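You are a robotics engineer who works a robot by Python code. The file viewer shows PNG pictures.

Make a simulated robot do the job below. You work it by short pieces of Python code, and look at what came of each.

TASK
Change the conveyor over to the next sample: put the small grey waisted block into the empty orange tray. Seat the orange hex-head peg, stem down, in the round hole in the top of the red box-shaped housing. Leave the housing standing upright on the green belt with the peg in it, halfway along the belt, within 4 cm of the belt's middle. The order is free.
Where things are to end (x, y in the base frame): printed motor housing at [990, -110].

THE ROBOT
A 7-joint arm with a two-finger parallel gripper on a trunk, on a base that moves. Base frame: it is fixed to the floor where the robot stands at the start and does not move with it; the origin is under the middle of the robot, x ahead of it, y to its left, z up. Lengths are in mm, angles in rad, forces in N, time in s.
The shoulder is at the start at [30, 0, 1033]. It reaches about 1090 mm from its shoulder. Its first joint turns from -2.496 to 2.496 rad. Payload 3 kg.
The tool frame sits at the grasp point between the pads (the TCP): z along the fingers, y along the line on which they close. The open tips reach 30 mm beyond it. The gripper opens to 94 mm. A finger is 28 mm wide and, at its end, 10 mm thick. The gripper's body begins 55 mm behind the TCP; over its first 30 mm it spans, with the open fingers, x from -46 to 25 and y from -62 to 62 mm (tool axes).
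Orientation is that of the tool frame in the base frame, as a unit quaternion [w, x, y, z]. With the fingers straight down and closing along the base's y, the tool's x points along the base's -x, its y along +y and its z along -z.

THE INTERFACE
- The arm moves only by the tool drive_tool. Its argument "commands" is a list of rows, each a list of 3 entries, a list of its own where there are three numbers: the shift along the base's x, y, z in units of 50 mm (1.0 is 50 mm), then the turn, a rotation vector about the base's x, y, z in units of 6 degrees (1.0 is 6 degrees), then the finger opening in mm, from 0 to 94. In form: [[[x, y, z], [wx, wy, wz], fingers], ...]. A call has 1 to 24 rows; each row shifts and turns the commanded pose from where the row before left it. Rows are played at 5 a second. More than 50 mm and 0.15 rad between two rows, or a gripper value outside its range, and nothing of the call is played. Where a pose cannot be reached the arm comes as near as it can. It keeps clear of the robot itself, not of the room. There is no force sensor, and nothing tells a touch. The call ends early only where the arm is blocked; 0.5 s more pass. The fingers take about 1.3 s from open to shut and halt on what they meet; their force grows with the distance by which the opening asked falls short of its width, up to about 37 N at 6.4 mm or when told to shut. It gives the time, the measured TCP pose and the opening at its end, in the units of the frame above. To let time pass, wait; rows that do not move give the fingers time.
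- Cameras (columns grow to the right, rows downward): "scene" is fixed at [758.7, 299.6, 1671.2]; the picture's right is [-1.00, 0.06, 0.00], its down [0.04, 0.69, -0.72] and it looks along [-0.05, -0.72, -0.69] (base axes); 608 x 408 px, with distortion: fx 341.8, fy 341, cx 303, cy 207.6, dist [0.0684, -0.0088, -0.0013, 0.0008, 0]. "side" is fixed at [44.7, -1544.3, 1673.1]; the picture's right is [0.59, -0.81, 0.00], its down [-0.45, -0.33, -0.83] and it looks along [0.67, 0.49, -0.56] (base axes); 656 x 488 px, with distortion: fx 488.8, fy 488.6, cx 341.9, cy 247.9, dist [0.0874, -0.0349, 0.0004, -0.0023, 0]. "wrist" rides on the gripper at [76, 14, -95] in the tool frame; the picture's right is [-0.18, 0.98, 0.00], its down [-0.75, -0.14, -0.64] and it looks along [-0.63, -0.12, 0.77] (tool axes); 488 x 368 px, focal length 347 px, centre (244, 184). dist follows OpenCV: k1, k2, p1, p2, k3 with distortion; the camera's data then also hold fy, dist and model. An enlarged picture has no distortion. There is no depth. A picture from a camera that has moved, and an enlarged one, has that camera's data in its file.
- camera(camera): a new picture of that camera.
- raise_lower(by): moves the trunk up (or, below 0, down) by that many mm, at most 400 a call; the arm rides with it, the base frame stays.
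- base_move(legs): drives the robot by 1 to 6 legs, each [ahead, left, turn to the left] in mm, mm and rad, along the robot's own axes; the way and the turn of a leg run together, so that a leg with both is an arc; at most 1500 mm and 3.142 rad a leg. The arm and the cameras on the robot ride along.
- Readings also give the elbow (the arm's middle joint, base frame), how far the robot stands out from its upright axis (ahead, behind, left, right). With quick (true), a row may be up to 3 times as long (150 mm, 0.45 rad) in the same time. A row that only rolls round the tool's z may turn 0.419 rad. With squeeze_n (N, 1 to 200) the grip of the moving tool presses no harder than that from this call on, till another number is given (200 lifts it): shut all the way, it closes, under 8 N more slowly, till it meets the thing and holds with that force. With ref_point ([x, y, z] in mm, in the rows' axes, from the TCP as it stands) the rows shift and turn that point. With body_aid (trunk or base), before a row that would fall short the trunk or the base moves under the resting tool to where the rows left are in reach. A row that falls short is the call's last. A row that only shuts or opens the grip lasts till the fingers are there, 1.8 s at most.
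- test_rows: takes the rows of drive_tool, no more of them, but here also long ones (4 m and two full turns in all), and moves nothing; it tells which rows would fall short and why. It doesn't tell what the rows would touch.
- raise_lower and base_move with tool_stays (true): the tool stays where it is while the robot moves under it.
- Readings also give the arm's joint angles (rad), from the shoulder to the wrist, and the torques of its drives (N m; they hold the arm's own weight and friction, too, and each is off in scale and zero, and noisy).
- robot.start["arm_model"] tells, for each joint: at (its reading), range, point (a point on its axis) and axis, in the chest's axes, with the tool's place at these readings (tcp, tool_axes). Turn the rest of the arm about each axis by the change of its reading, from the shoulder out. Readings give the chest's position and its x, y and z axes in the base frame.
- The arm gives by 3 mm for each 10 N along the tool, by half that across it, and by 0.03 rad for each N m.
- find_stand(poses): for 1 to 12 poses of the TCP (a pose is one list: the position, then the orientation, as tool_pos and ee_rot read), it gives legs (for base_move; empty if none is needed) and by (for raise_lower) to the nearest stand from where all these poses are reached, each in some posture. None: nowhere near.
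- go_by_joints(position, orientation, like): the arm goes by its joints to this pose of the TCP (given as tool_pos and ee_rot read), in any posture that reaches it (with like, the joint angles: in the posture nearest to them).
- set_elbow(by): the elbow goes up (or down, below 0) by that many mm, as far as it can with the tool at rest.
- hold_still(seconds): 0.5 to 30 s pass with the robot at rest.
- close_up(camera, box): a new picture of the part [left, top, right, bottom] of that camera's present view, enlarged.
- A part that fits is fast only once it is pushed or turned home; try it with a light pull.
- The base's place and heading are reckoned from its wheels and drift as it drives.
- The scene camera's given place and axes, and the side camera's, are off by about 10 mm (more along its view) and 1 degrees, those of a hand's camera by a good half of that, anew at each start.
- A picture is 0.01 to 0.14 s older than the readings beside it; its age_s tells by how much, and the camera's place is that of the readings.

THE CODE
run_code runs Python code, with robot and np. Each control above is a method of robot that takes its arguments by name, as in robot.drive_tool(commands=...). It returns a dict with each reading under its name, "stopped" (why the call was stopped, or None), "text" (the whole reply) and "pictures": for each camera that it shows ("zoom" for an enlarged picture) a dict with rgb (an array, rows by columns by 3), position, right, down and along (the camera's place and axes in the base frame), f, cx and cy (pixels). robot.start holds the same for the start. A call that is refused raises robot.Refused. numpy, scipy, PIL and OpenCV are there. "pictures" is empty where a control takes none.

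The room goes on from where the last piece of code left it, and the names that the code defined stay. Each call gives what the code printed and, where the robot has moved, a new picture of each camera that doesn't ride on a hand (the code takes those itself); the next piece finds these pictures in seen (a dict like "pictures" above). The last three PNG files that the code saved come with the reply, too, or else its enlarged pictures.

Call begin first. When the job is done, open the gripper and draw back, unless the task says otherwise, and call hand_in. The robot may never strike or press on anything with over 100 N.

Request:
begin()

```text
The code runs in /workdir/runs/start0.
t: 0.0
tool_pos: [362.3, -439.1, 1029.5]
ee_rot: [-0.002, 0.0, 1.0, 0.0]
opening: 94.0
joint angles: [0.808, 0.241, 0.117, 0.36, -0.211, 0.325, -0.845]
joint torques: [0.97, -15.4, -2.26, -5.9, 0.09, 0.05, -0.32]
elbow: [243.1, -308.4, 1421.0]
trunk travel left (down, up): [-125.0, 265.0]
robot x, y, heading: [-0.4, 2.3, -0.002]
stands out: [428.0, 299.0, 271.0, 507.0]
chest position: [1.9, -3.0, 1117.4]
chest axes: [[1.0, 0.0, -0.0016], [0.0, 1.0, 0.0023], [0.0016, -0.0023, 1.0]]
at 0 s; pictures: scene, side
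```

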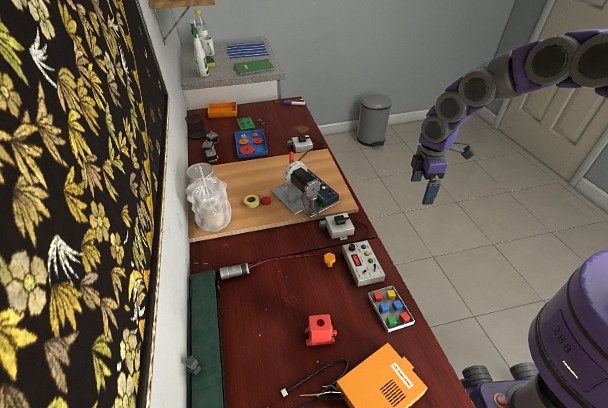

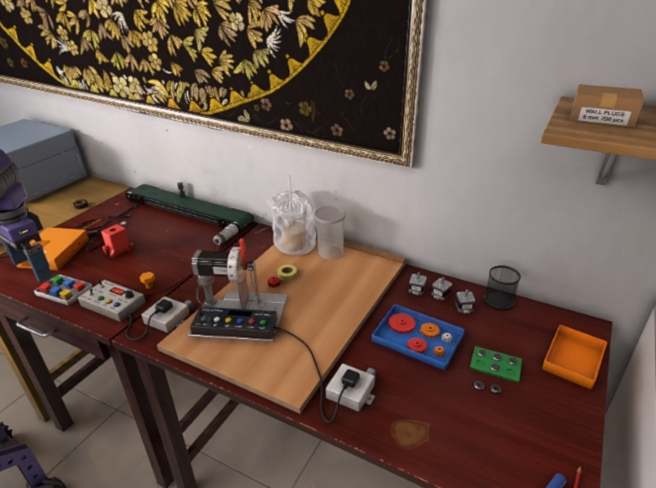

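```python
print(robot.start.keys())
print(robot.start['arm_model'])
from PIL import Image
def sv(p,name):
    Image.fromarray(np.asarray(p['rgb']).astype(np.uint8)).save(name)
r=robot.close_up(camera='scene',box=[160,240,420,408]); z1=r['pictures']['zoom']; sv(z1,'a.png')
print({k:v for k,v in z1.items() if k!='rgb'}, z1['rgb'].shape)
r=robot.close_up(camera='side',box=[60,160,260,310]); z2=r['pictures']['zoom']; sv(z2,'b.png')
r=robot.camera(camera='wrist'); w=r['pictures']['wrist']; sv(w,'c.png')
print({k:v for k,v in w.items() if k!='rgb'})
print(r['text'])
```

```text
dict_keys(['stopped', 'text', 't', 'tool_pos', 'ee_rot', 'opening', 'joint angles', 'joint torques', 'elbow', 'trunk travel left (down, up)', 'robot x, y, heading', 'stands out', 'chest position', 'chest axes', 'pictures', 'arm_model'])
{'at': [0.80791, 0.24103, 0.11624, 0.35989, -0.21049, 0.32481, -0.84387], 'range': [[-2.46091, 2.46091], [-0.41888, 0.64577], [-0.62832, 0.62832], [-0.29671, 0.64577], [-2.86234, 2.86234], [-0.68068, 0.68068], [-3.00197, 3.00197]], 'point': [[28.3, 2.4, -84.1], [61.0, -31.7, 127.7], [117.3, -102.0, 229.8], [244.1, -306.4, 302.2], [281.6, -348.6, 264.1], [357.3, -433.9, 111.4], [357.4, -434.1, 51.4]], 'axis': [[0.0016, -0.0023, -1.0], [2.1687, 2.0728, -0.0012], [1.0381, -1.0869, -1.3195], [3.2341, 2.2503, 0.6907], [0.5509, -0.6203, -0.5584], [2.2422, 1.9931, -0.002], [0.0021, -0.0034, -1.0]], 'slides': [False, False, False, False, False, False, False], 'tcp': [357.7, -434.6, -83.6], 'tool_axes': [[-1.0, 0.0002, -0.0021], [0.0003, 1.0, -0.0034], [0.0021, -0.0034, -1.0]]}
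{'position': array([ 758.7,  299.6, 1671.2]), 'right': array([-0.9979,  0.064 ,  0.    ]), 'down': array([ 0.0442,  0.6894, -0.723 ]), 'along': array([-0.0463, -0.7215, -0.6909]), 'f': 807.1, 'cx': 334.0, 'cy': -65.9, 'age_s': 0.069} (410, 608, 3)
{'position': array([ 285.7, -425.2, 1124.5]), 'right': array([0.186 , 0.9826, 0.0015]), 'down': array([ 0.7539, -0.1438,  0.6411]), 'along': array([ 0.63  , -0.1181, -0.7676]), 'f': 346.8, 'cx': 244.0, 'cy': 184.0, 'age_s': 0.052}
taken
at 0 s; pictures: a.png, b.png, c.png
```

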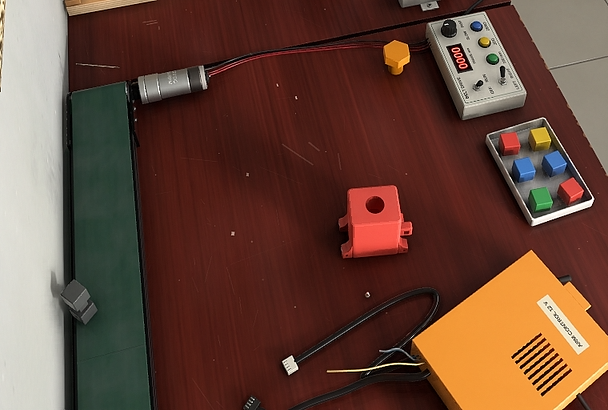

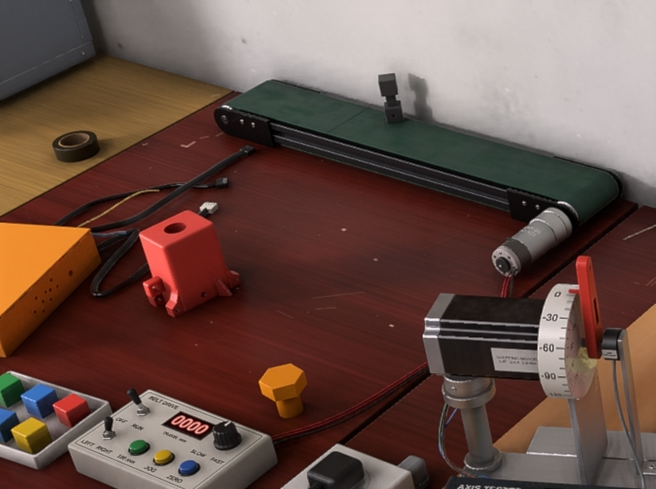

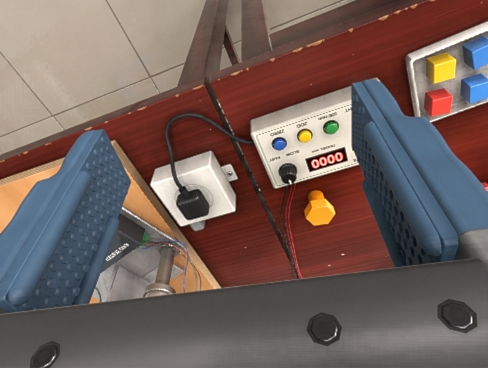

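```python
import cv2
from scipy.spatial.transform import Rotation as Rot
np.set_printoptions(precision=3,suppress=True,linewidth=160)
print({k:v for k,v in robot.start['pictures']['scene'].items() if k!='rgb'})
def ray(p,u,v):
    f=p['f']; fy=p.get('fy',f)
    if 'dist' in p and p['dist'] is not None:
        K=np.array([[f,0,p['cx']],[0,fy,p['cy']],[0,0,1.]])
        x,y=cv2.undistortPoints(np.array([[[u,v]]],float),K,np.array(p['dist'],float))[0,0]
    else:
        x,y=(u-p['cx'])/f,(v-p['cy'])/fy
    d=np.array(p['along'])+x*np.array(p['right'])+y*np.array(p['down'])
    return np.array(p['position'],float),d/np.linalg.norm(d)
def tri(*obs):
    A=np.zeros((3,3));b=np.zeros(3);rs=[]
    for p,u,v in obs:
        o,d=ray(p,u,v);M=np.eye(3)-np.outer(d,d);A+=M;b+=M@o;rs.append((o,M))
    X=np.linalg.solve(A,b)
    return X,[round(float(np.linalg.norm(M@(X-o))),1) for o,M in rs]
def onz(p,u,v,z):
    o,d=ray(p,u,v);return o+d*(z-o[2])/d[2]
def proj(p,X):
    d=np.array(X,float)-np.array(p['position']);x=d@p['right'];y=d@p['down'];z=d@p['along']
    f=p['f']; fy=p.get('fy',f)
    if 'dist' in p and p['dist'] is not None:
        K=np.array([[f,0,p['cx']],[0,fy,p['cy']],[0,0,1.]])
        return cv2.projectPoints(np.array([[x,y,z]]),np.zeros(3),np.zeros(3),K,np.array(p['dist'],float))[0][0,0]
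    return np.array([p['cx']+f*x/z,p['cy']+fy*y/z])
print('hole',tri((z1,374,204),(z2,176,228)))
print('peg',tri((z1,396,52),(z2,282,378)))
print('block top',tri((z1,73,290),(z2,387,77)))
print('block bot',tri((z1,87,317),(z2,394,120)))
print('red cube',tri((z1,509,139),(z2,71,405)))
print('green btn',tri((z1,493,58),(z2,138,446)))
r=robot.close_up(camera='scene',box=[170,80,290,165]); z3=r['pictures']['zoom']; sv(z3,'a.png')
r=robot.close_up(camera='side',box=[480,280,656,410]); z4=r['pictures']['zoom']; sv(z4,'b.png')
r=robot.close_up(camera='side',box=[150,170,220,222]); z5=r['pictures']['zoom']; sv(z5,'c.png')
```

```text
{'position': array([ 758.7,  299.6, 1671.2]), 'right': array([-0.998,  0.064,  0.   ]), 'down': array([ 0.044,  0.689, -0.723]), 'along': array([-0.046, -0.722, -0.691]), 'f': 341.8, 'cx': 303.0, 'cy': 207.6, 'fy': 341.0, 'dist': array([ 0.068, -0.009, -0.001,  0.001,  0.   ]), 'model': 'radial', 'age_s': 0.069}
hole (array([ 695.438, -146.723,  826.818]), [11.0, 11.0])
peg (array([ 636.874, -389.598,  785.22 ]), [8.6, 8.6])
block top (array([1017.095,  -70.   ,  836.578]), [14.3, 14.3])
block bot (array([1015.702,  -65.586,  779.225]), [16.0, 16.0])
red cube (array([ 508.51 , -250.868,  772.376]), [8.8, 8.8])
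green btn (array([ 505.271, -370.009,  784.835]), [8.1, 8.1])
at 0 s; pictures: a.png, b.png, c.png
```

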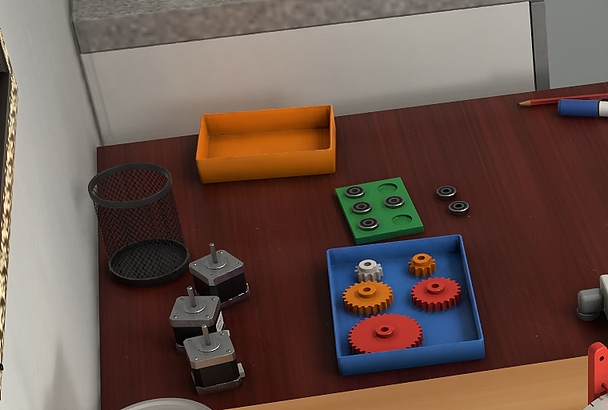

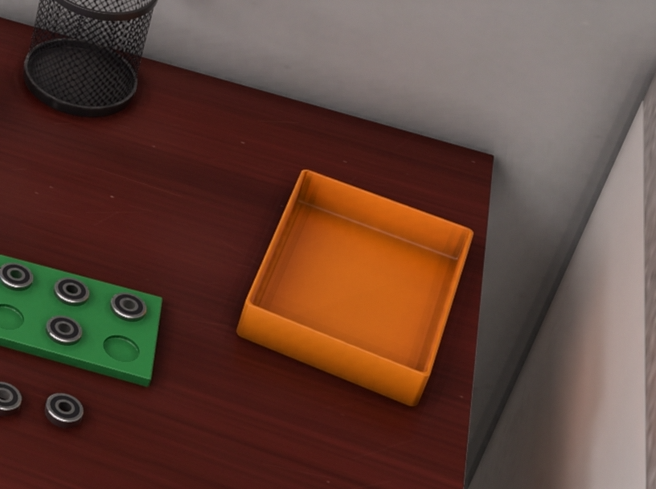

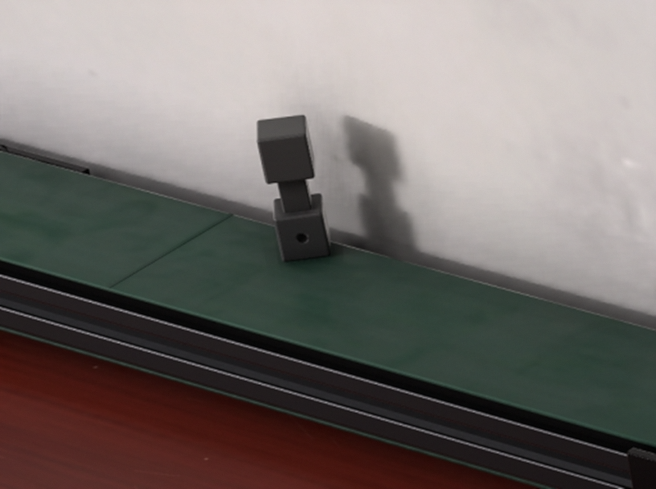

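```python
S=robot.start['pictures']['scene']; D=robot.start['pictures']['side']
print('tray rim corners')
for a,b in [((203,114),(472,231)),((333,105),(428,373)),((335,150),(246,302)),((196,160),(305,170))]:
    print(tri((z3,*a),(z4,*b)))
print('table corner',tri((z3,98,147),(z4,493,156)))
print('belt right end back',tri((z1,72,92),(z2,617,178)))
print('belt right end front',tri((z1,127,84),(z2,575,208)))
for u,v in [(272,81),(228,103),(617,178),(575,208),(369,109),(329,128)]: print('belt side',onz(z2,u,v,780))
for u,v in [(72,92),(127,84),(75,408),(150,408),(76,362),(143,347)]: print('belt scene',onz(z1,u,v,780))
for u,v in [(475,408),(380,240),(305,97),(186,110)]: print('table scene',onz(S,u,v,745))
for u,v in [(0,295),(200,385),(440,487),(611,322)]: print('table side',onz(D,u,v,745))
print('frame corner',tri((S,167,88),(D,412,166)))
r=robot.close_up(camera='scene',box=[160,330,230,385]); z6=r['pictures']['zoom']; sv(z6,'a.png')
r=robot.close_up(camera='scene',box=[285,300,360,355]); z7=r['pictures']['zoom']; sv(z7,'b.png')
r=robot.close_up(camera='side',box=[85,215,175,295]); z8=r['pictures']['zoom']; sv(z8,'c.png')
```

```text
tray rim corners
(array([ 1176.193, -1541.648,   759.743]), [9.3, 9.3])
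(array([ 1025.454, -1548.805,   761.891]), [8.9, 8.9])
(array([ 1015.396, -1437.979,   763.26 ]), [9.7, 9.7])
(array([ 1169.873, -1431.721,   759.97 ]), [9.6, 9.6])
table corner (array([ 1305.077, -1535.346,   727.514]), [11.5, 11.5])
belt right end back (array([1082.081, -366.562,  772.259]), [14.6, 14.6])
belt right end front (array([1009.851, -374.761,  772.143]), [14.6, 14.6])
belt side [1012.178  140.581  780.   ]
belt side [945.246 133.119 780.   ]
belt side [1093.367 -371.672  780.   ]
belt side [1020.685 -381.045  780.   ]
belt side [1035.579  -16.101  780.   ]
belt side [977.477 -17.254 780.   ]
belt scene [1065.227 -350.75   780.   ]
belt scene [ 993.973 -359.068  780.   ]
belt scene [998.299  30.146 780.   ]
belt scene [924.21   34.898 780.   ]
belt scene [1004.375  -12.722  780.   ]
belt scene [937.2   -22.979 780.   ]
table scene [333.42   48.806 745.   ]
table scene [ 434.326 -483.274  745.   ]
table scene [  624.858 -1605.873   745.   ]
table scene [ 1288.625 -1484.444   745.   ]
table side [377.298 -80.603 745.   ]
table side [ 485.918 -803.355  745.   ]
table side [  596.797 -1376.669   745.   ]
table side [ 1297.634 -1535.777   745.   ]
frame corner (array([1177.057, -957.941, 1102.494]), [3.9, 3.9])
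at 0 s; pictures: a.png, b.png, c.png
```

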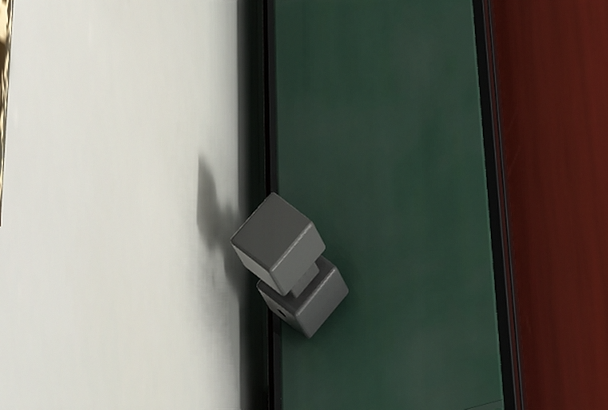

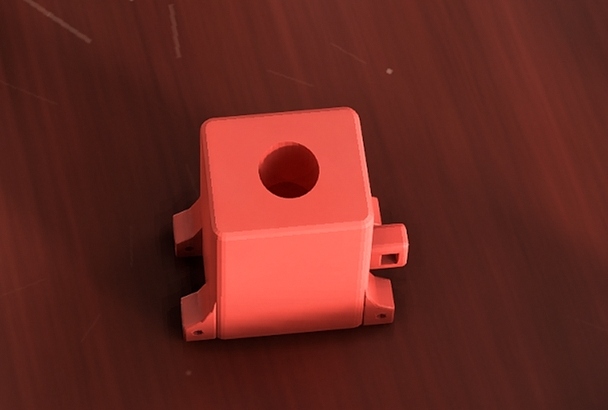

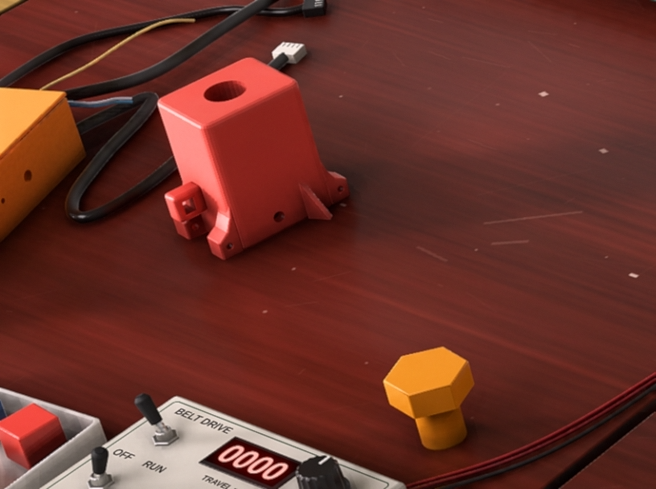

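```python
def q2R(q): return Rot.from_quat([q[1],q[2],q[3],q[0]])
def R2q(R):
    q=R.as_quat(); return [float(q[3]),float(q[0]),float(q[1]),float(q[2])]
R0=Rot.from_matrix(np.diag([-1.,1,-1]))
def ori(yaw=0,tilt=0,roll=0):
    # yaw about base z (deg); tilt: fingers lean forward (deg); roll about the fingers
    return Rot.from_euler('z',yaw,degrees=True)*Rot.from_euler('y',-tilt,degrees=True)*R0*Rot.from_euler('z',roll,degrees=True)
st={'r':robot.start,'g':94.}
def upd(r):
    if 'tool_pos' in r: st['r']=r
    return r
def pos(): return np.array(st['r']['tool_pos'],float)
def rot(): return q2R(st['r']['ee_rot'])
def rows_to(P,R=None,g=None,step=40,astep=0.12,P0=None,Rs=None):
    P0=pos() if P0 is None else np.array(P0,float); Rs=rot() if Rs is None else Rs
    R=Rs if R is None else R
    g=st['g'] if g is None else g
    d=np.array(P,float)-P0; w=(R*Rs.inv()).as_rotvec()
    n=max(1,int(np.ceil(max(np.linalg.norm(d)/step,np.linalg.norm(w)/astep))))
    return [[list(map(float,d/n/50)),list(map(float,np.degrees(w)/n/6)),float(g)] for _ in range(n)]
def show(r):
    R=q2R(r['ee_rot']).as_matrix()
    print('t',r['t'],'pos',np.array(r['tool_pos']),'z',R[:,2],'y',R[:,1],'open',r['opening'],'stopped',r['stopped'])
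    print('   q',np.array(r['joint angles']),'tq',np.array(r['joint torques']),'elbow',r['elbow'])
def drive(rows,**kw):
    for i in range(0,len(rows),24):
        r=upd(robot.drive_tool(commands=rows[i:i+24],**kw))
        st['g']=rows[i:i+24][-1][2]
        if r['stopped']: print(r['text']); break
    show(r); return r
def move(P,R=None,g=None,step=40,astep=0.12,**kw):
    return drive(rows_to(P,R,g,step,astep),**kw)
def test(P,R=None):
    r=robot.test_rows(commands=rows_to(P,R,step=150,astep=0.4)); print(r['text']); return r
W={}
def wp(name,save=None):
    r=robot.camera(camera='wrist'); p=r['pictures']['wrist']; p['tp']=pos(); p['tR']=rot(); W[name]=p
    im=Image.fromarray(np.asarray(p['rgb']).astype(np.uint8)); im.resize((976,736),Image.LANCZOS).save(save or name+'.png'); return p
def wz(name,box,cam='wrist'):
    r=robot.close_up(camera=cam,box=[int(b) for b in box]); p=r['pictures']['zoom']; p['tp']=pos(); p['tR']=rot(); W[name]=p; sv(p,name+'.png'); return p
print(ori(0,30).as_matrix())
for P,R in [((560,-200,1000),ori(10,0)),((695,-147,800),ori(0,0)),((637,-390,770),ori(0,0)),((990,-110,830),ori(10,0)),((990,-110,830),ori(10,30)),((1015,-68,820),ori(10,40))]:
    print(P); test(P,R)
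    print(robot.find_stand(poses=[list(P)+R2q(R)])['text'])
```

```text
[[-0.866  0.     0.5  ]
 [ 0.     1.     0.   ]
 [-0.5    0.    -0.866]]
(560, -200, 1000)
every row is in reach
legs: []
by: 0.0
(695, -147, 800)
every row is in reach
legs: []
by: 0.0
(637, -390, 770)
every row is in reach
legs: [[0.0, -75.0, 0.0]]
by: 0.0
(990, -110, 830)
would fall short: row 3, 4, 5 (row 3: the arm can't take that pose from this posture; short by 19.0 mm and 0.0 rad; no clear posture reaches the last pose from here; it does with the base 300.0 mm ahead and 0.0 to the left; with body_aid the robot looks for a place from which the rows are in reach)
legs: [[300.0, -300.0, 0.0], [0.0, 0.0, -0.524]]
by: 100.0
(990, -110, 830)
would fall short: row 4, 5 (row 4: the arm can't take that pose from this posture; short by 51.0 mm and 0.035 rad; no clear posture reaches the last pose from here; it does with the base 200.0 mm ahead and 0.0 to the left; with body_aid the robot looks for a place from which the rows are in reach)
legs: [[150.0, -225.0, 0.0]]
by: 0.0
(1015, -68, 820)
would fall short: row 5, 6 (row 5: the arm can't take that pose from this posture; short by 58.0 mm and 0.052 rad; no clear posture reaches the last pose from here; it does with the base 200.0 mm ahead and 0.0 to the left; with body_aid the robot looks for a place from which the rows are in reach)
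legs: [[150.0, 75.0, 0.0]]
by: 0.0
at 0 s; pictures: scene, side
```

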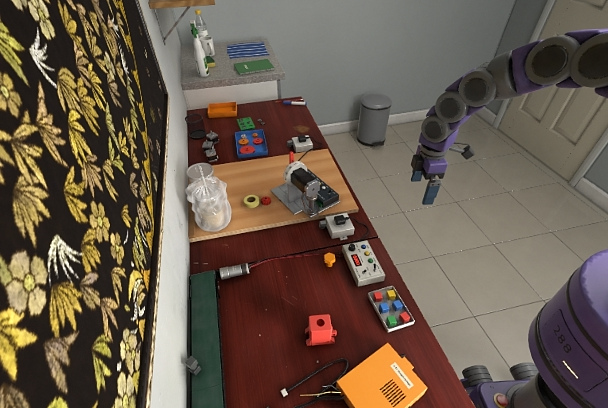

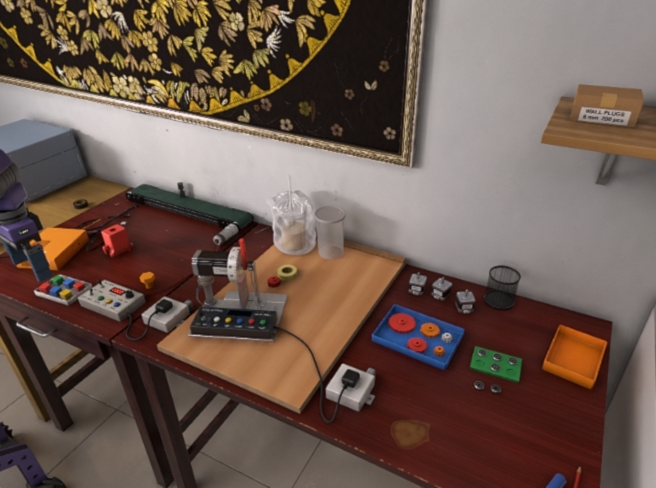

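```python
p=wz('a',[0,290,260,488],'side')
p=wz('b',[420,240,608,408],'scene')
import time
t0=time.time()
def reach(P,R):
    r=robot.test_rows(commands=rows_to(P,R,step=150,astep=0.4))
    return r
r=reach((800,0,830),ori(0,60)); print(r)
print(time.time()-t0)
```

```text
{'stopped': None, 'text': 'every row is in reach', 'every row is in reach': '', 'pictures': {}}
0.2431173324584961
at 0 s; pictures: scene, side, a.png, b.png
```

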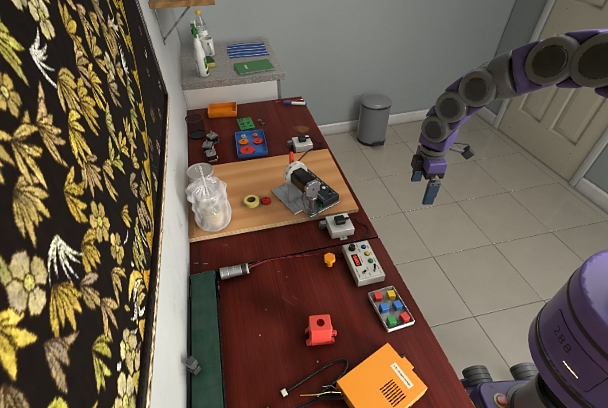

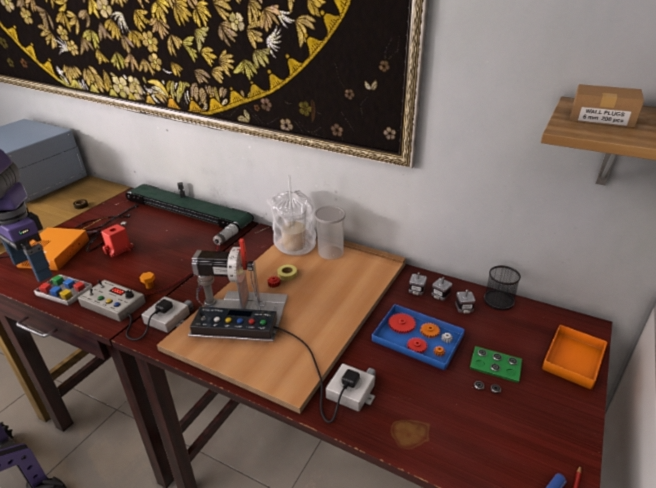

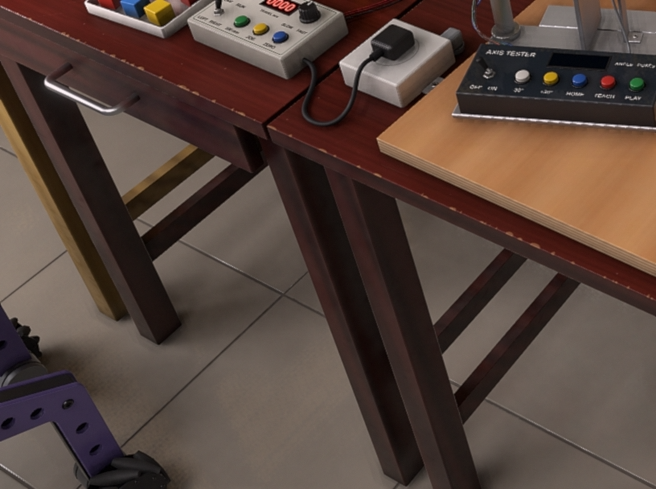

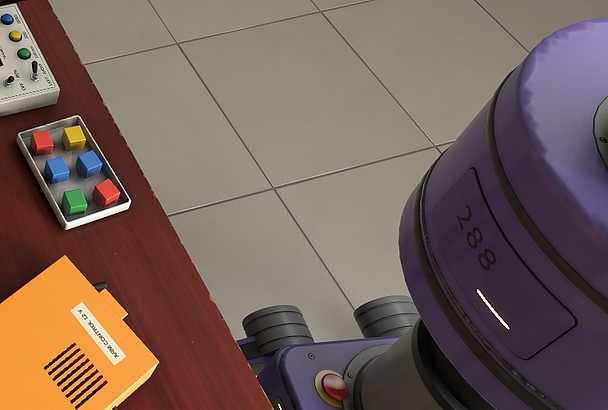

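```python
a=W['a']
for n,(u,v) in dict(legL_front=(158,344),legL_right=(181,325),legL_left=(138,330),yellow=(114,321),legR=(404,485),legR2=(385,474),legR3=(423,465),wheel=(150,488),wheelL=(35,362)).items(): print(n,onz(a,u,v,0))
print('wheel top',onz(a,165,475,100),onz(a,35,330,100))
print('table joint',onz(a,267,126,745),'handle',onz(a,46,83,690),onz(a,112,112,690))
def maxreach(z,tilt,yawdir=-10):
    lo,hi=500,1150
    dv=np.array([np.cos(np.radians(yawdir)),np.sin(np.radians(yawdir))])
    for i in range(6):
        m=(lo+hi)/2
        P=[30+m*dv[0],m*dv[1],z]
        t=reach(P,ori(yawdir,tilt))['text']
        if t.startswith('every'): lo=m
        else: hi=m
    return lo
for z in (700,830,950):
    print(z,[(t,round(maxreach(z,t))) for t in (0,20,35,50,65,80)])
```

```text
legL_front [393.794  38.664   0.   ]
legL_right [434.717  42.912  -0.   ]
legL_left [388.836  89.482   0.   ]
yellow [374.96  137.241   0.   ]
legR [ 475.857 -468.337    0.   ]
legR2 [ 470.21  -432.667   -0.   ]
legR3 [ 511.33  -465.505    0.   ]
wheel [ 259.256 -180.632    0.   ]
wheelL [262.652 162.185   0.   ]
wheel top [ 268.19  -260.802  100.   ] [276.546 116.861 100.   ]
table joint [ 450.786 -501.715  745.   ] handle [ 362.82  -167.908  690.   ] [ 383.508 -277.653  690.   ]
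700 [(0, 693), (20, 764), (35, 805), (50, 815), (65, 784), (80, 744)]
830 [(0, 723), (20, 805), (35, 855), (50, 886), (65, 896), (80, 845)]
950 [(0, 734), (20, 815), (35, 866), (50, 906), (65, 937), (80, 937)]
at 0 s; pictures: scene, side
```

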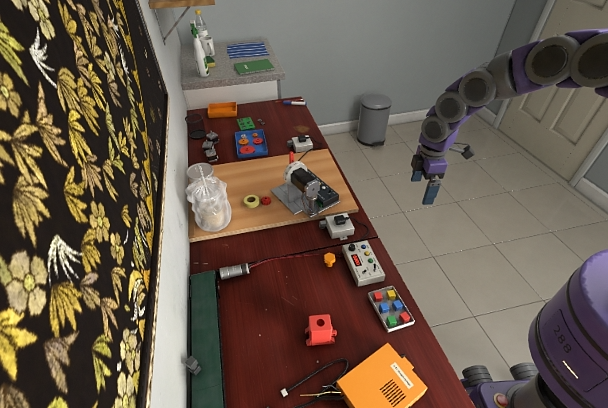

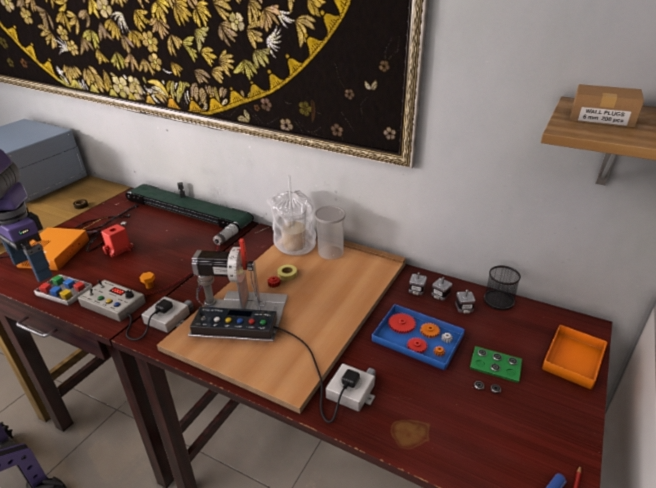

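```python
move((540,-400,920),ori(10,0)); wp('p1')
move((580,-165,950),ori(10,0)); wp('h1')
move((760,-130,960),ori(10,25)); wp('b1')
```

```text
t 2.5 pos [ 537.  -399.   923.6] z [ 0.002  0.004 -1.   ] y [-0.169  0.986  0.004] open 94.0 stopped None
   q [ 0.565  0.387  0.08   0.229 -0.066  0.353 -0.853] tq [  1.55 -18.74  -1.58  -7.56   0.07  -0.25  -0.31] elbow [391.1, -285.4, 1297.9]
t 4.7 pos [ 582.2 -165.6  949. ] z [ 0.002  0.002 -1.   ] y [-0.179  0.984  0.002] open 94.0 stopped None
   q [ 0.328  0.307 -0.037  0.344  0.059  0.281 -0.49 ] tq [  1.3  -16.52   0.12  -5.75   0.05  -0.16  -0.33] elbow [433.4, -120.2, 1354.2]
t 6.3 pos [ 759.3 -130.8  957.9] z [ 0.415  0.071 -0.907] y [-0.171  0.985 -0.001] open 94.0 stopped None
   q [ 0.173  0.382  0.052  0.237  0.234  0.218 -0.611] tq [  0.93 -19.02  -1.25  -8.18   0.39  -0.14  -0.3 ] elbow [478.1, -111.4, 1301.9]
at 6 s; pictures: scene, side, p1.png, h1.png, b1.png
```

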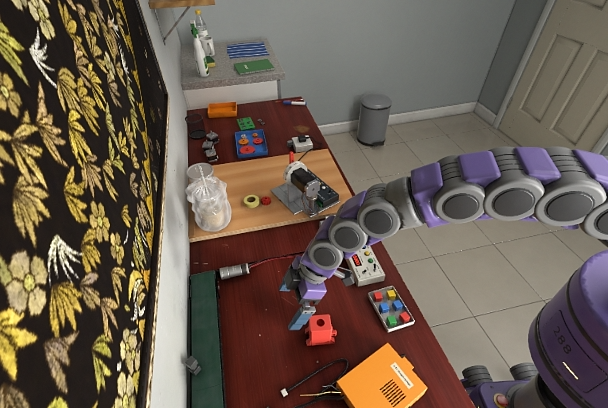

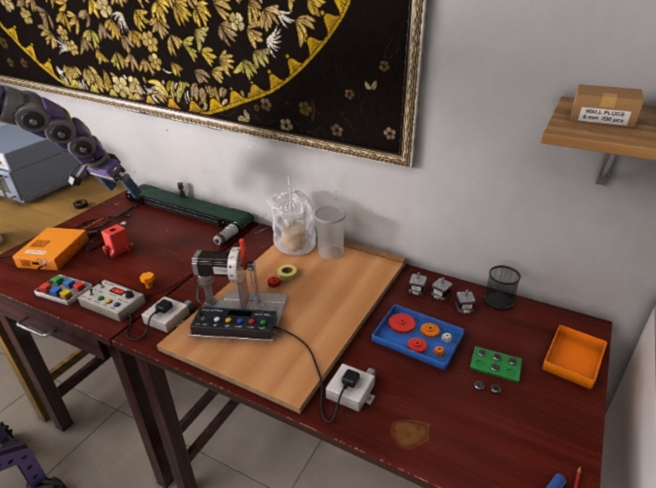

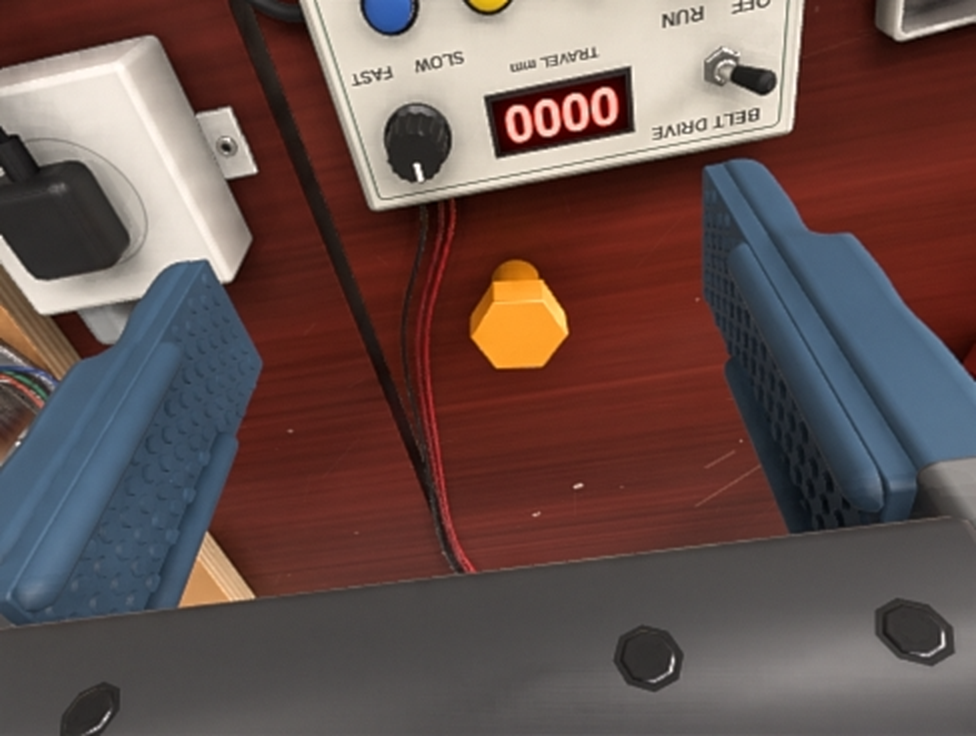

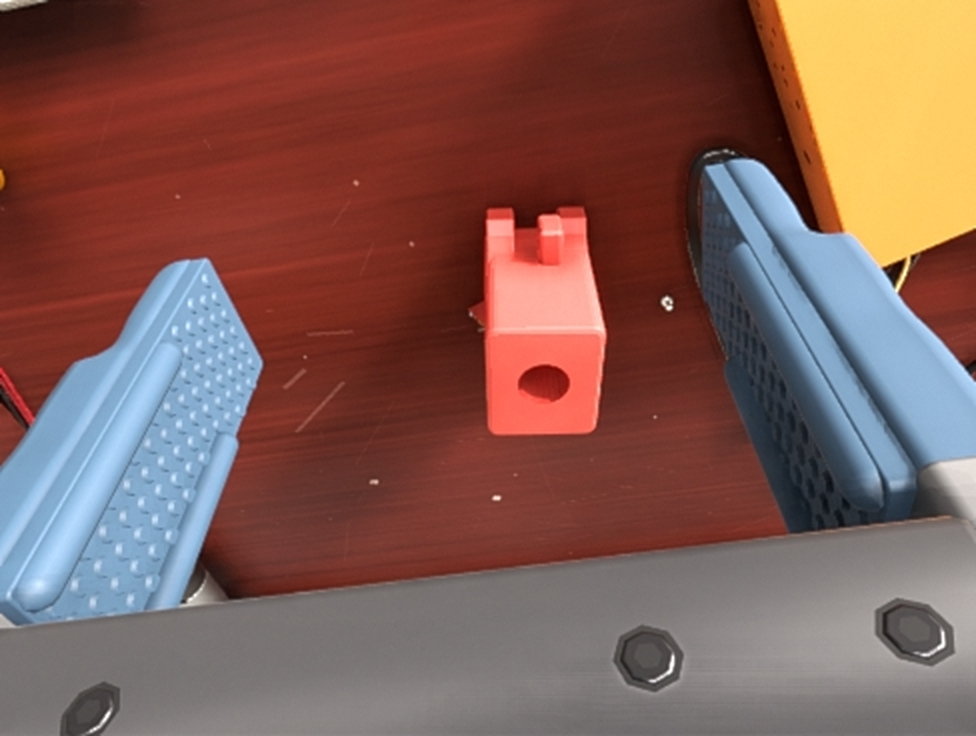

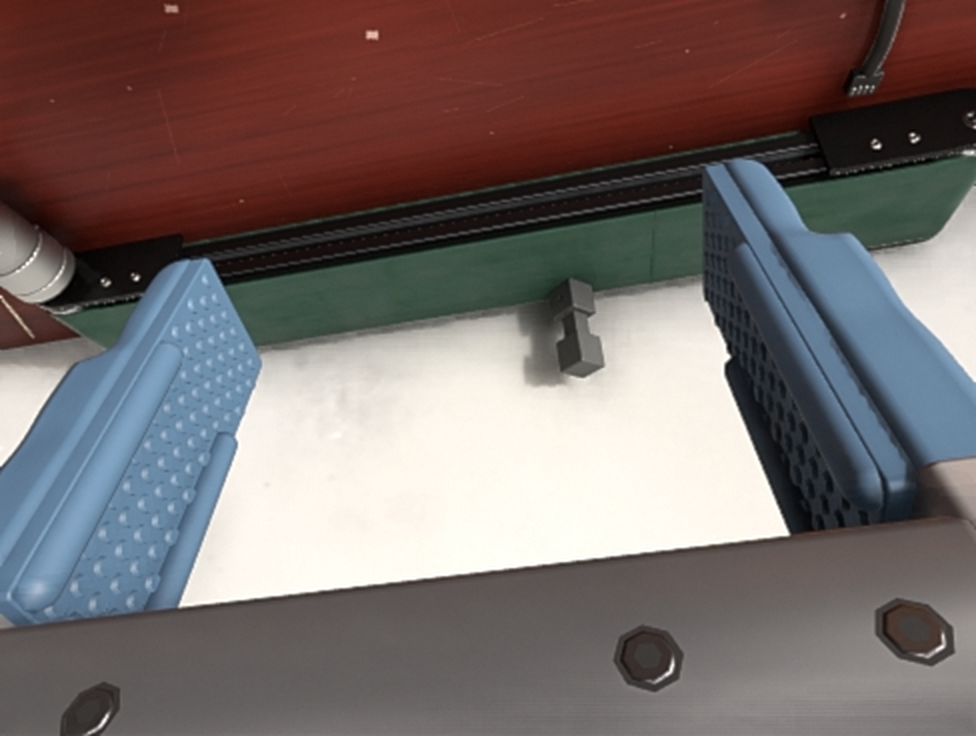

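```python
wz('b1z',[250,125,330,200])
move((760,-250,1000),ori(30,25)); wp('b2')
u,v=proj(W['b2'],(1010,-68,808)); wz('b2z',[u-40,v-37,u+40,v+38])
move((760,20,1000),ori(-5,25)); wp('b3')
u,v=proj(W['b3'],(1010,-68,808)); wz('b3z',[u-40,v-37,u+40,v+38])
def sheet(names,out,cols=None):
    ims=[Image.fromarray(np.asarray(W[n]['rgb']).astype(np.uint8)) for n in names]
    w=max(i.width for i in ims);h=max(i.height for i in ims);cols=cols or len(ims)
    S_=Image.new('RGB',(w*cols,h*((len(ims)+cols-1)//cols)))
    for k,i in enumerate(ims): S_.paste(i,(w*(k%cols),h*(k//cols)))
    S_.save(out); print(out,'tile',w,h)
def big(n,k=2):
    im=Image.fromarray(np.asarray(W[n]['rgb']).astype(np.uint8)); im.resize((im.width*k,im.height*k),Image.LANCZOS).save(n+'.png')
big('b2');big('b3');sheet(['b1z','b2z','b3z'],'s.png')
```

```text
t 7.7 pos [ 762.  -250.9 1000.4] z [ 0.364  0.209 -0.907] y [-0.502  0.865 -0.002] open 94.0 stopped None
   q [ 0.326  0.454  0.089  0.073  0.347  0.422 -1.098] tq [  0.32 -19.49  -0.73  -8.7    0.89   0.03  -0.32] elbow [471.7, -204.4, 1271.4]
t 10.3 pos [ 760.2   22.4 1001.7] z [ 0.424 -0.037 -0.905] y [0.092 0.996 0.002] open 94.0 stopped None
   q [ 0.164  0.339 -0.175  0.255  0.113  0.215  0.194] tq [  1.13 -17.67   1.24  -7.61  -0.04  -0.66  -0.29] elbow [467.4, 23.1, 1340.1]
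s.png tile 488 368
at 10 s; pictures: scene, side, b2.png, b3.png, s.png
```

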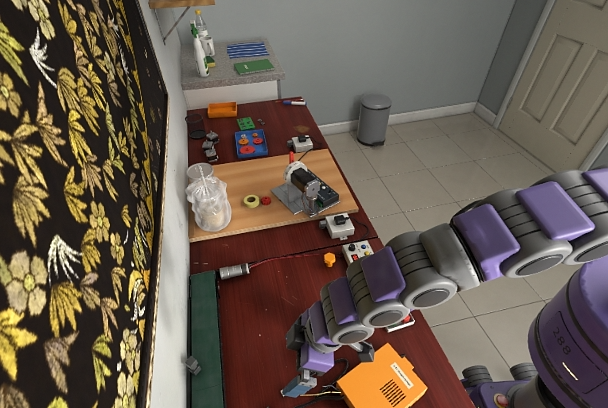

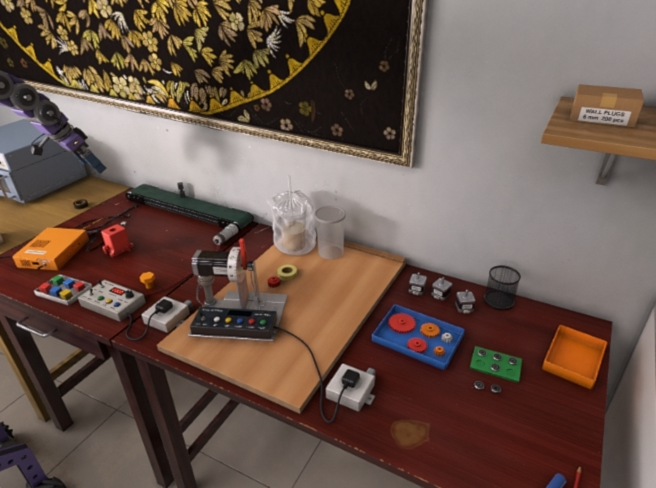

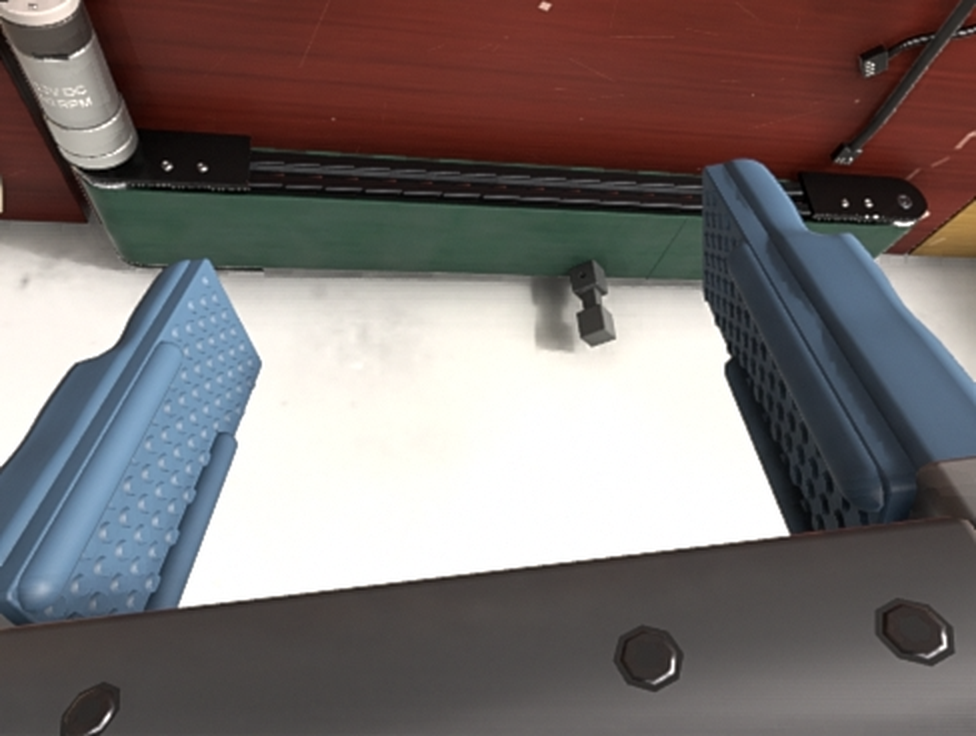

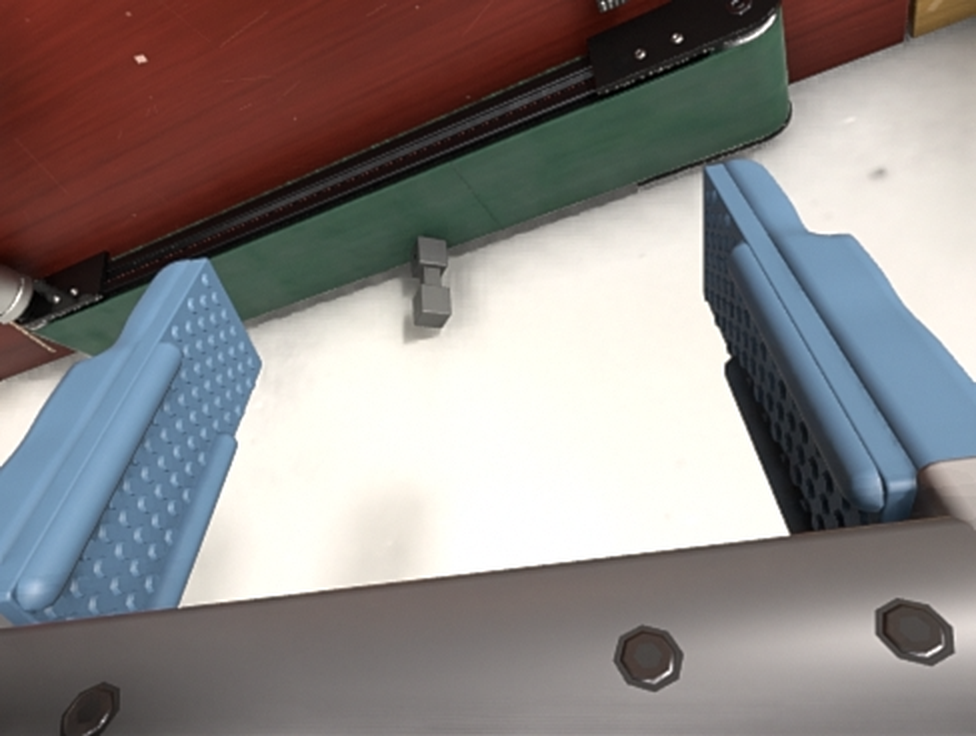

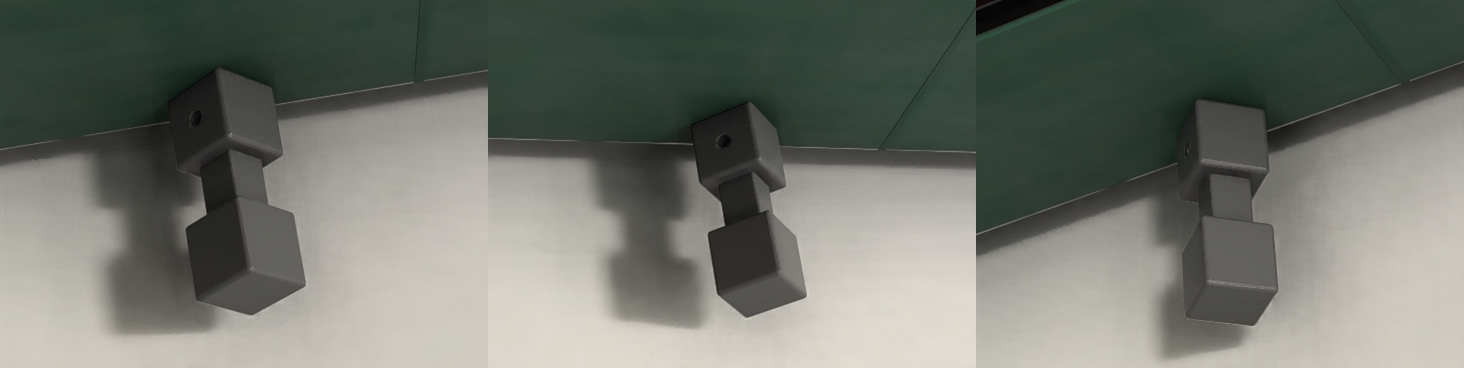

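```python
def zoomat(name,X,half=45):
    r=robot.camera(camera='wrist'); p=r['pictures']['wrist']
    u,v=proj(p,X); hw=half*488/368
    u=min(max(u,hw),488-hw); v=min(max(v,half),368-half)
    return wz(name,[u-hw,v-half,u+hw,v+half])
H=np.array([690,-150,820.])
move((680,-80,950),ori(-45,0)); wp('h2'); zoomat('h2z',H,60)
move((660,-220,950),ori(75,0)); wp('h3'); zoomat('h3z',H,60)
move((650,-155,900),ori(10,0)); wp('h4'); zoomat('h4z',H,70)
big('h2');big('h3');big('h4')
```

```text
t 12.8 pos [679.  -80.2 949.4] z [-0.006  0.002 -1.   ] y [ 0.705  0.709 -0.002] open 94.0 stopped None
   q [ 0.225  0.38  -0.079  0.211  0.07   0.386  0.67 ] tq [  1.06 -18.6    0.32  -6.77  -0.01  -0.14  -0.31] elbow [489.3, -59.5, 1310.6]
t 17.0 pos [ 658.2 -221.5  949.2] z [-0.004  0.009 -1.   ] y [-0.965  0.263  0.007] open 94.0 stopped None
   q [ 0.497  0.4   -0.115  0.18   0.098  0.407 -1.621] tq [  0.7  -19.7    0.33  -6.66  -0.01  -0.09  -0.31] elbow [468.3, -161.5, 1301.8]
t 19.4 pos [ 647.9 -152.6  901.8] z [-0.004 -0.004 -1.   ] y [-0.181  0.983 -0.004] open 94.0 stopped None
   q [ 0.344  0.391 -0.084  0.243  0.068  0.332 -0.41 ] tq [  1.65 -18.01   0.57  -5.45  -0.02  -0.22  -0.27] elbow [477.0, -109.0, 1285.7]
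at 20 s; pictures: scene, side, h2.png, h3.png, h4.png
```

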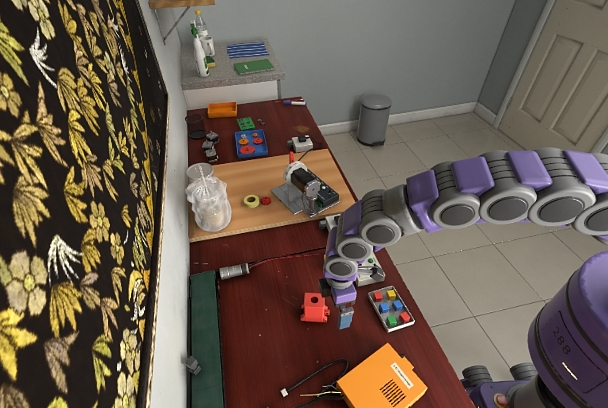

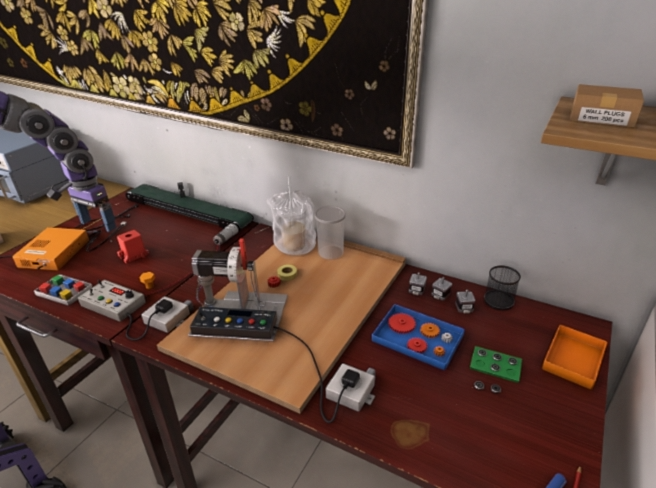

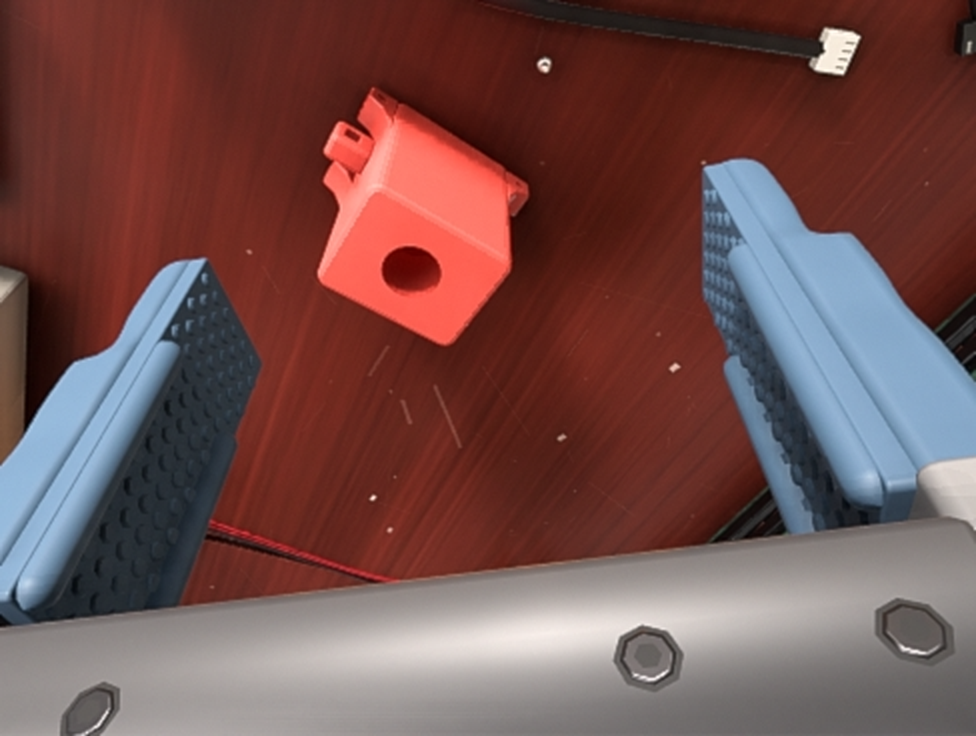

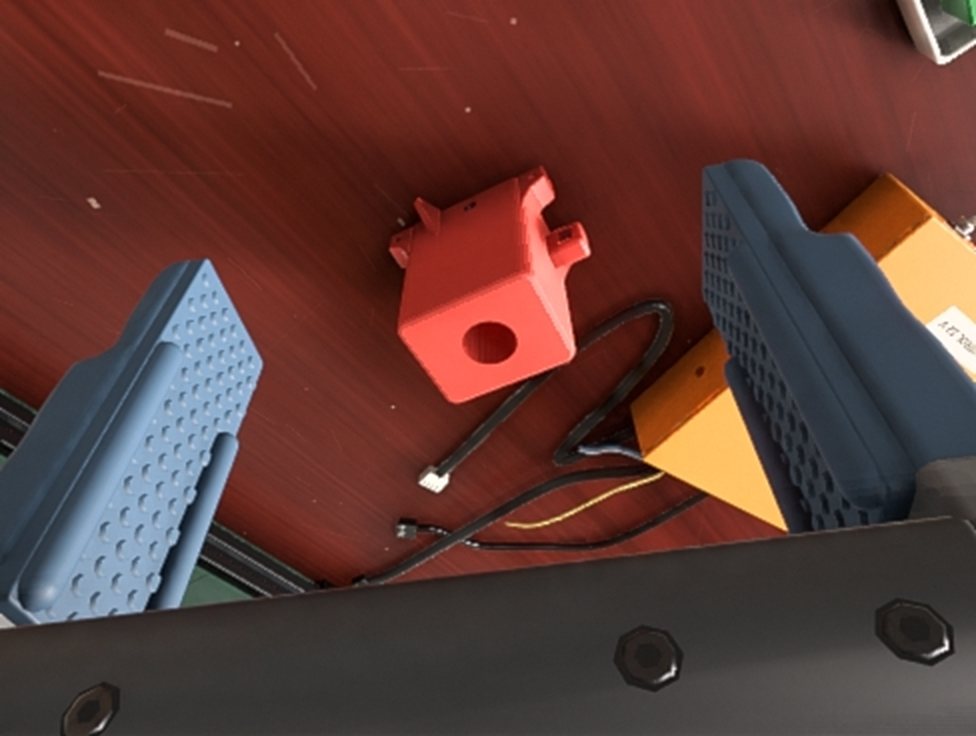

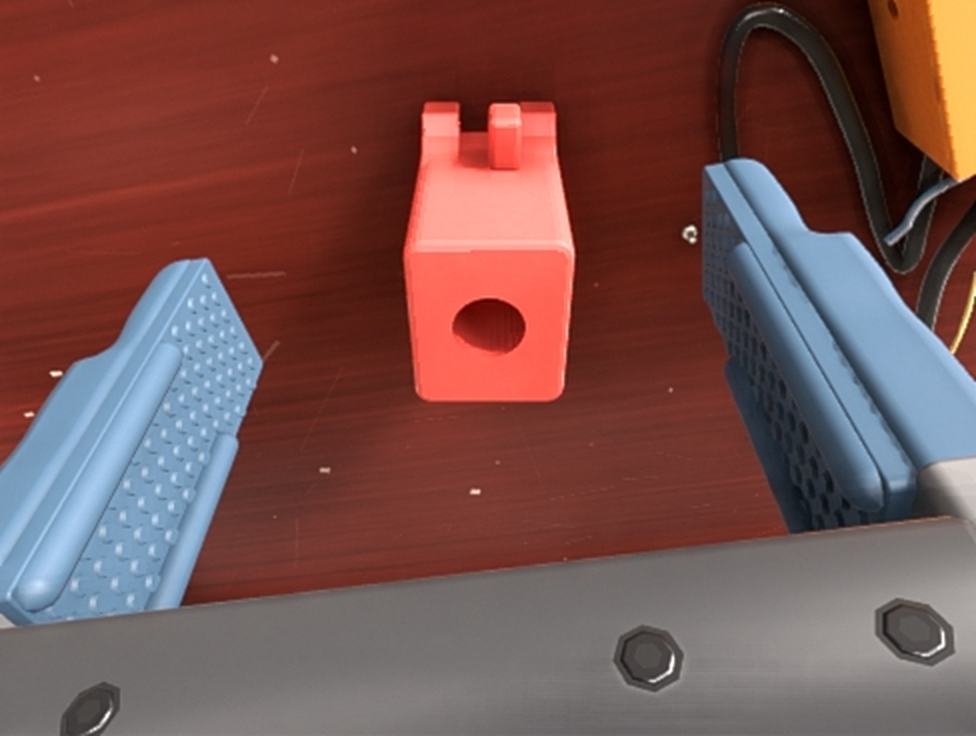

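```python
for n,(u,v) in dict(h1=(544,383),h2=(411,270),h3=(490,343),h4=(489,326)).items(): print(n,onz(W[n],u/2,v/2,820))
def redc(rgb,box):
    a=np.asarray(rgb).astype(int)[box[1]:box[3],box[0]:box[2]]
    m=(a[...,0]>170)&(a[...,1]<110)&(a[...,2]<100); ys,xs=np.nonzero(m); return xs.mean()+box[0],ys.mean()+box[1],m.sum()
print('start',redc(S['rgb'],(280,270,350,360)),redc(D['rgb'],(90,210,160,268)))
print('seen',redc(seen['scene']['rgb'],(280,270,350,360)),redc(seen['side']['rgb'],(90,210,160,268)))
wz('a',[160,240,420,408],'scene'); wz('b',[60,160,260,310],'side'); wp('c')
```

```text
h1 [ 700.268 -141.528  820.   ]
h2 [ 688.609 -146.559  820.   ]
h3 [ 700.037 -133.947  820.   ]
h4 [ 699.091 -152.979  820.   ]
start (np.float64(320.7158878504673), np.float64(329.34205607476633), np.int64(535)) (np.float64(110.36979166666667), np.float64(236.03125), np.int64(192))
seen (np.float64(314.55212355212353), np.float64(307.92084942084944), np.int64(518)) (np.float64(125.83333333333334), np.float64(241.3095238095238), np.int64(168))
at 20 s; pictures: a.png, b.png, c.png
```

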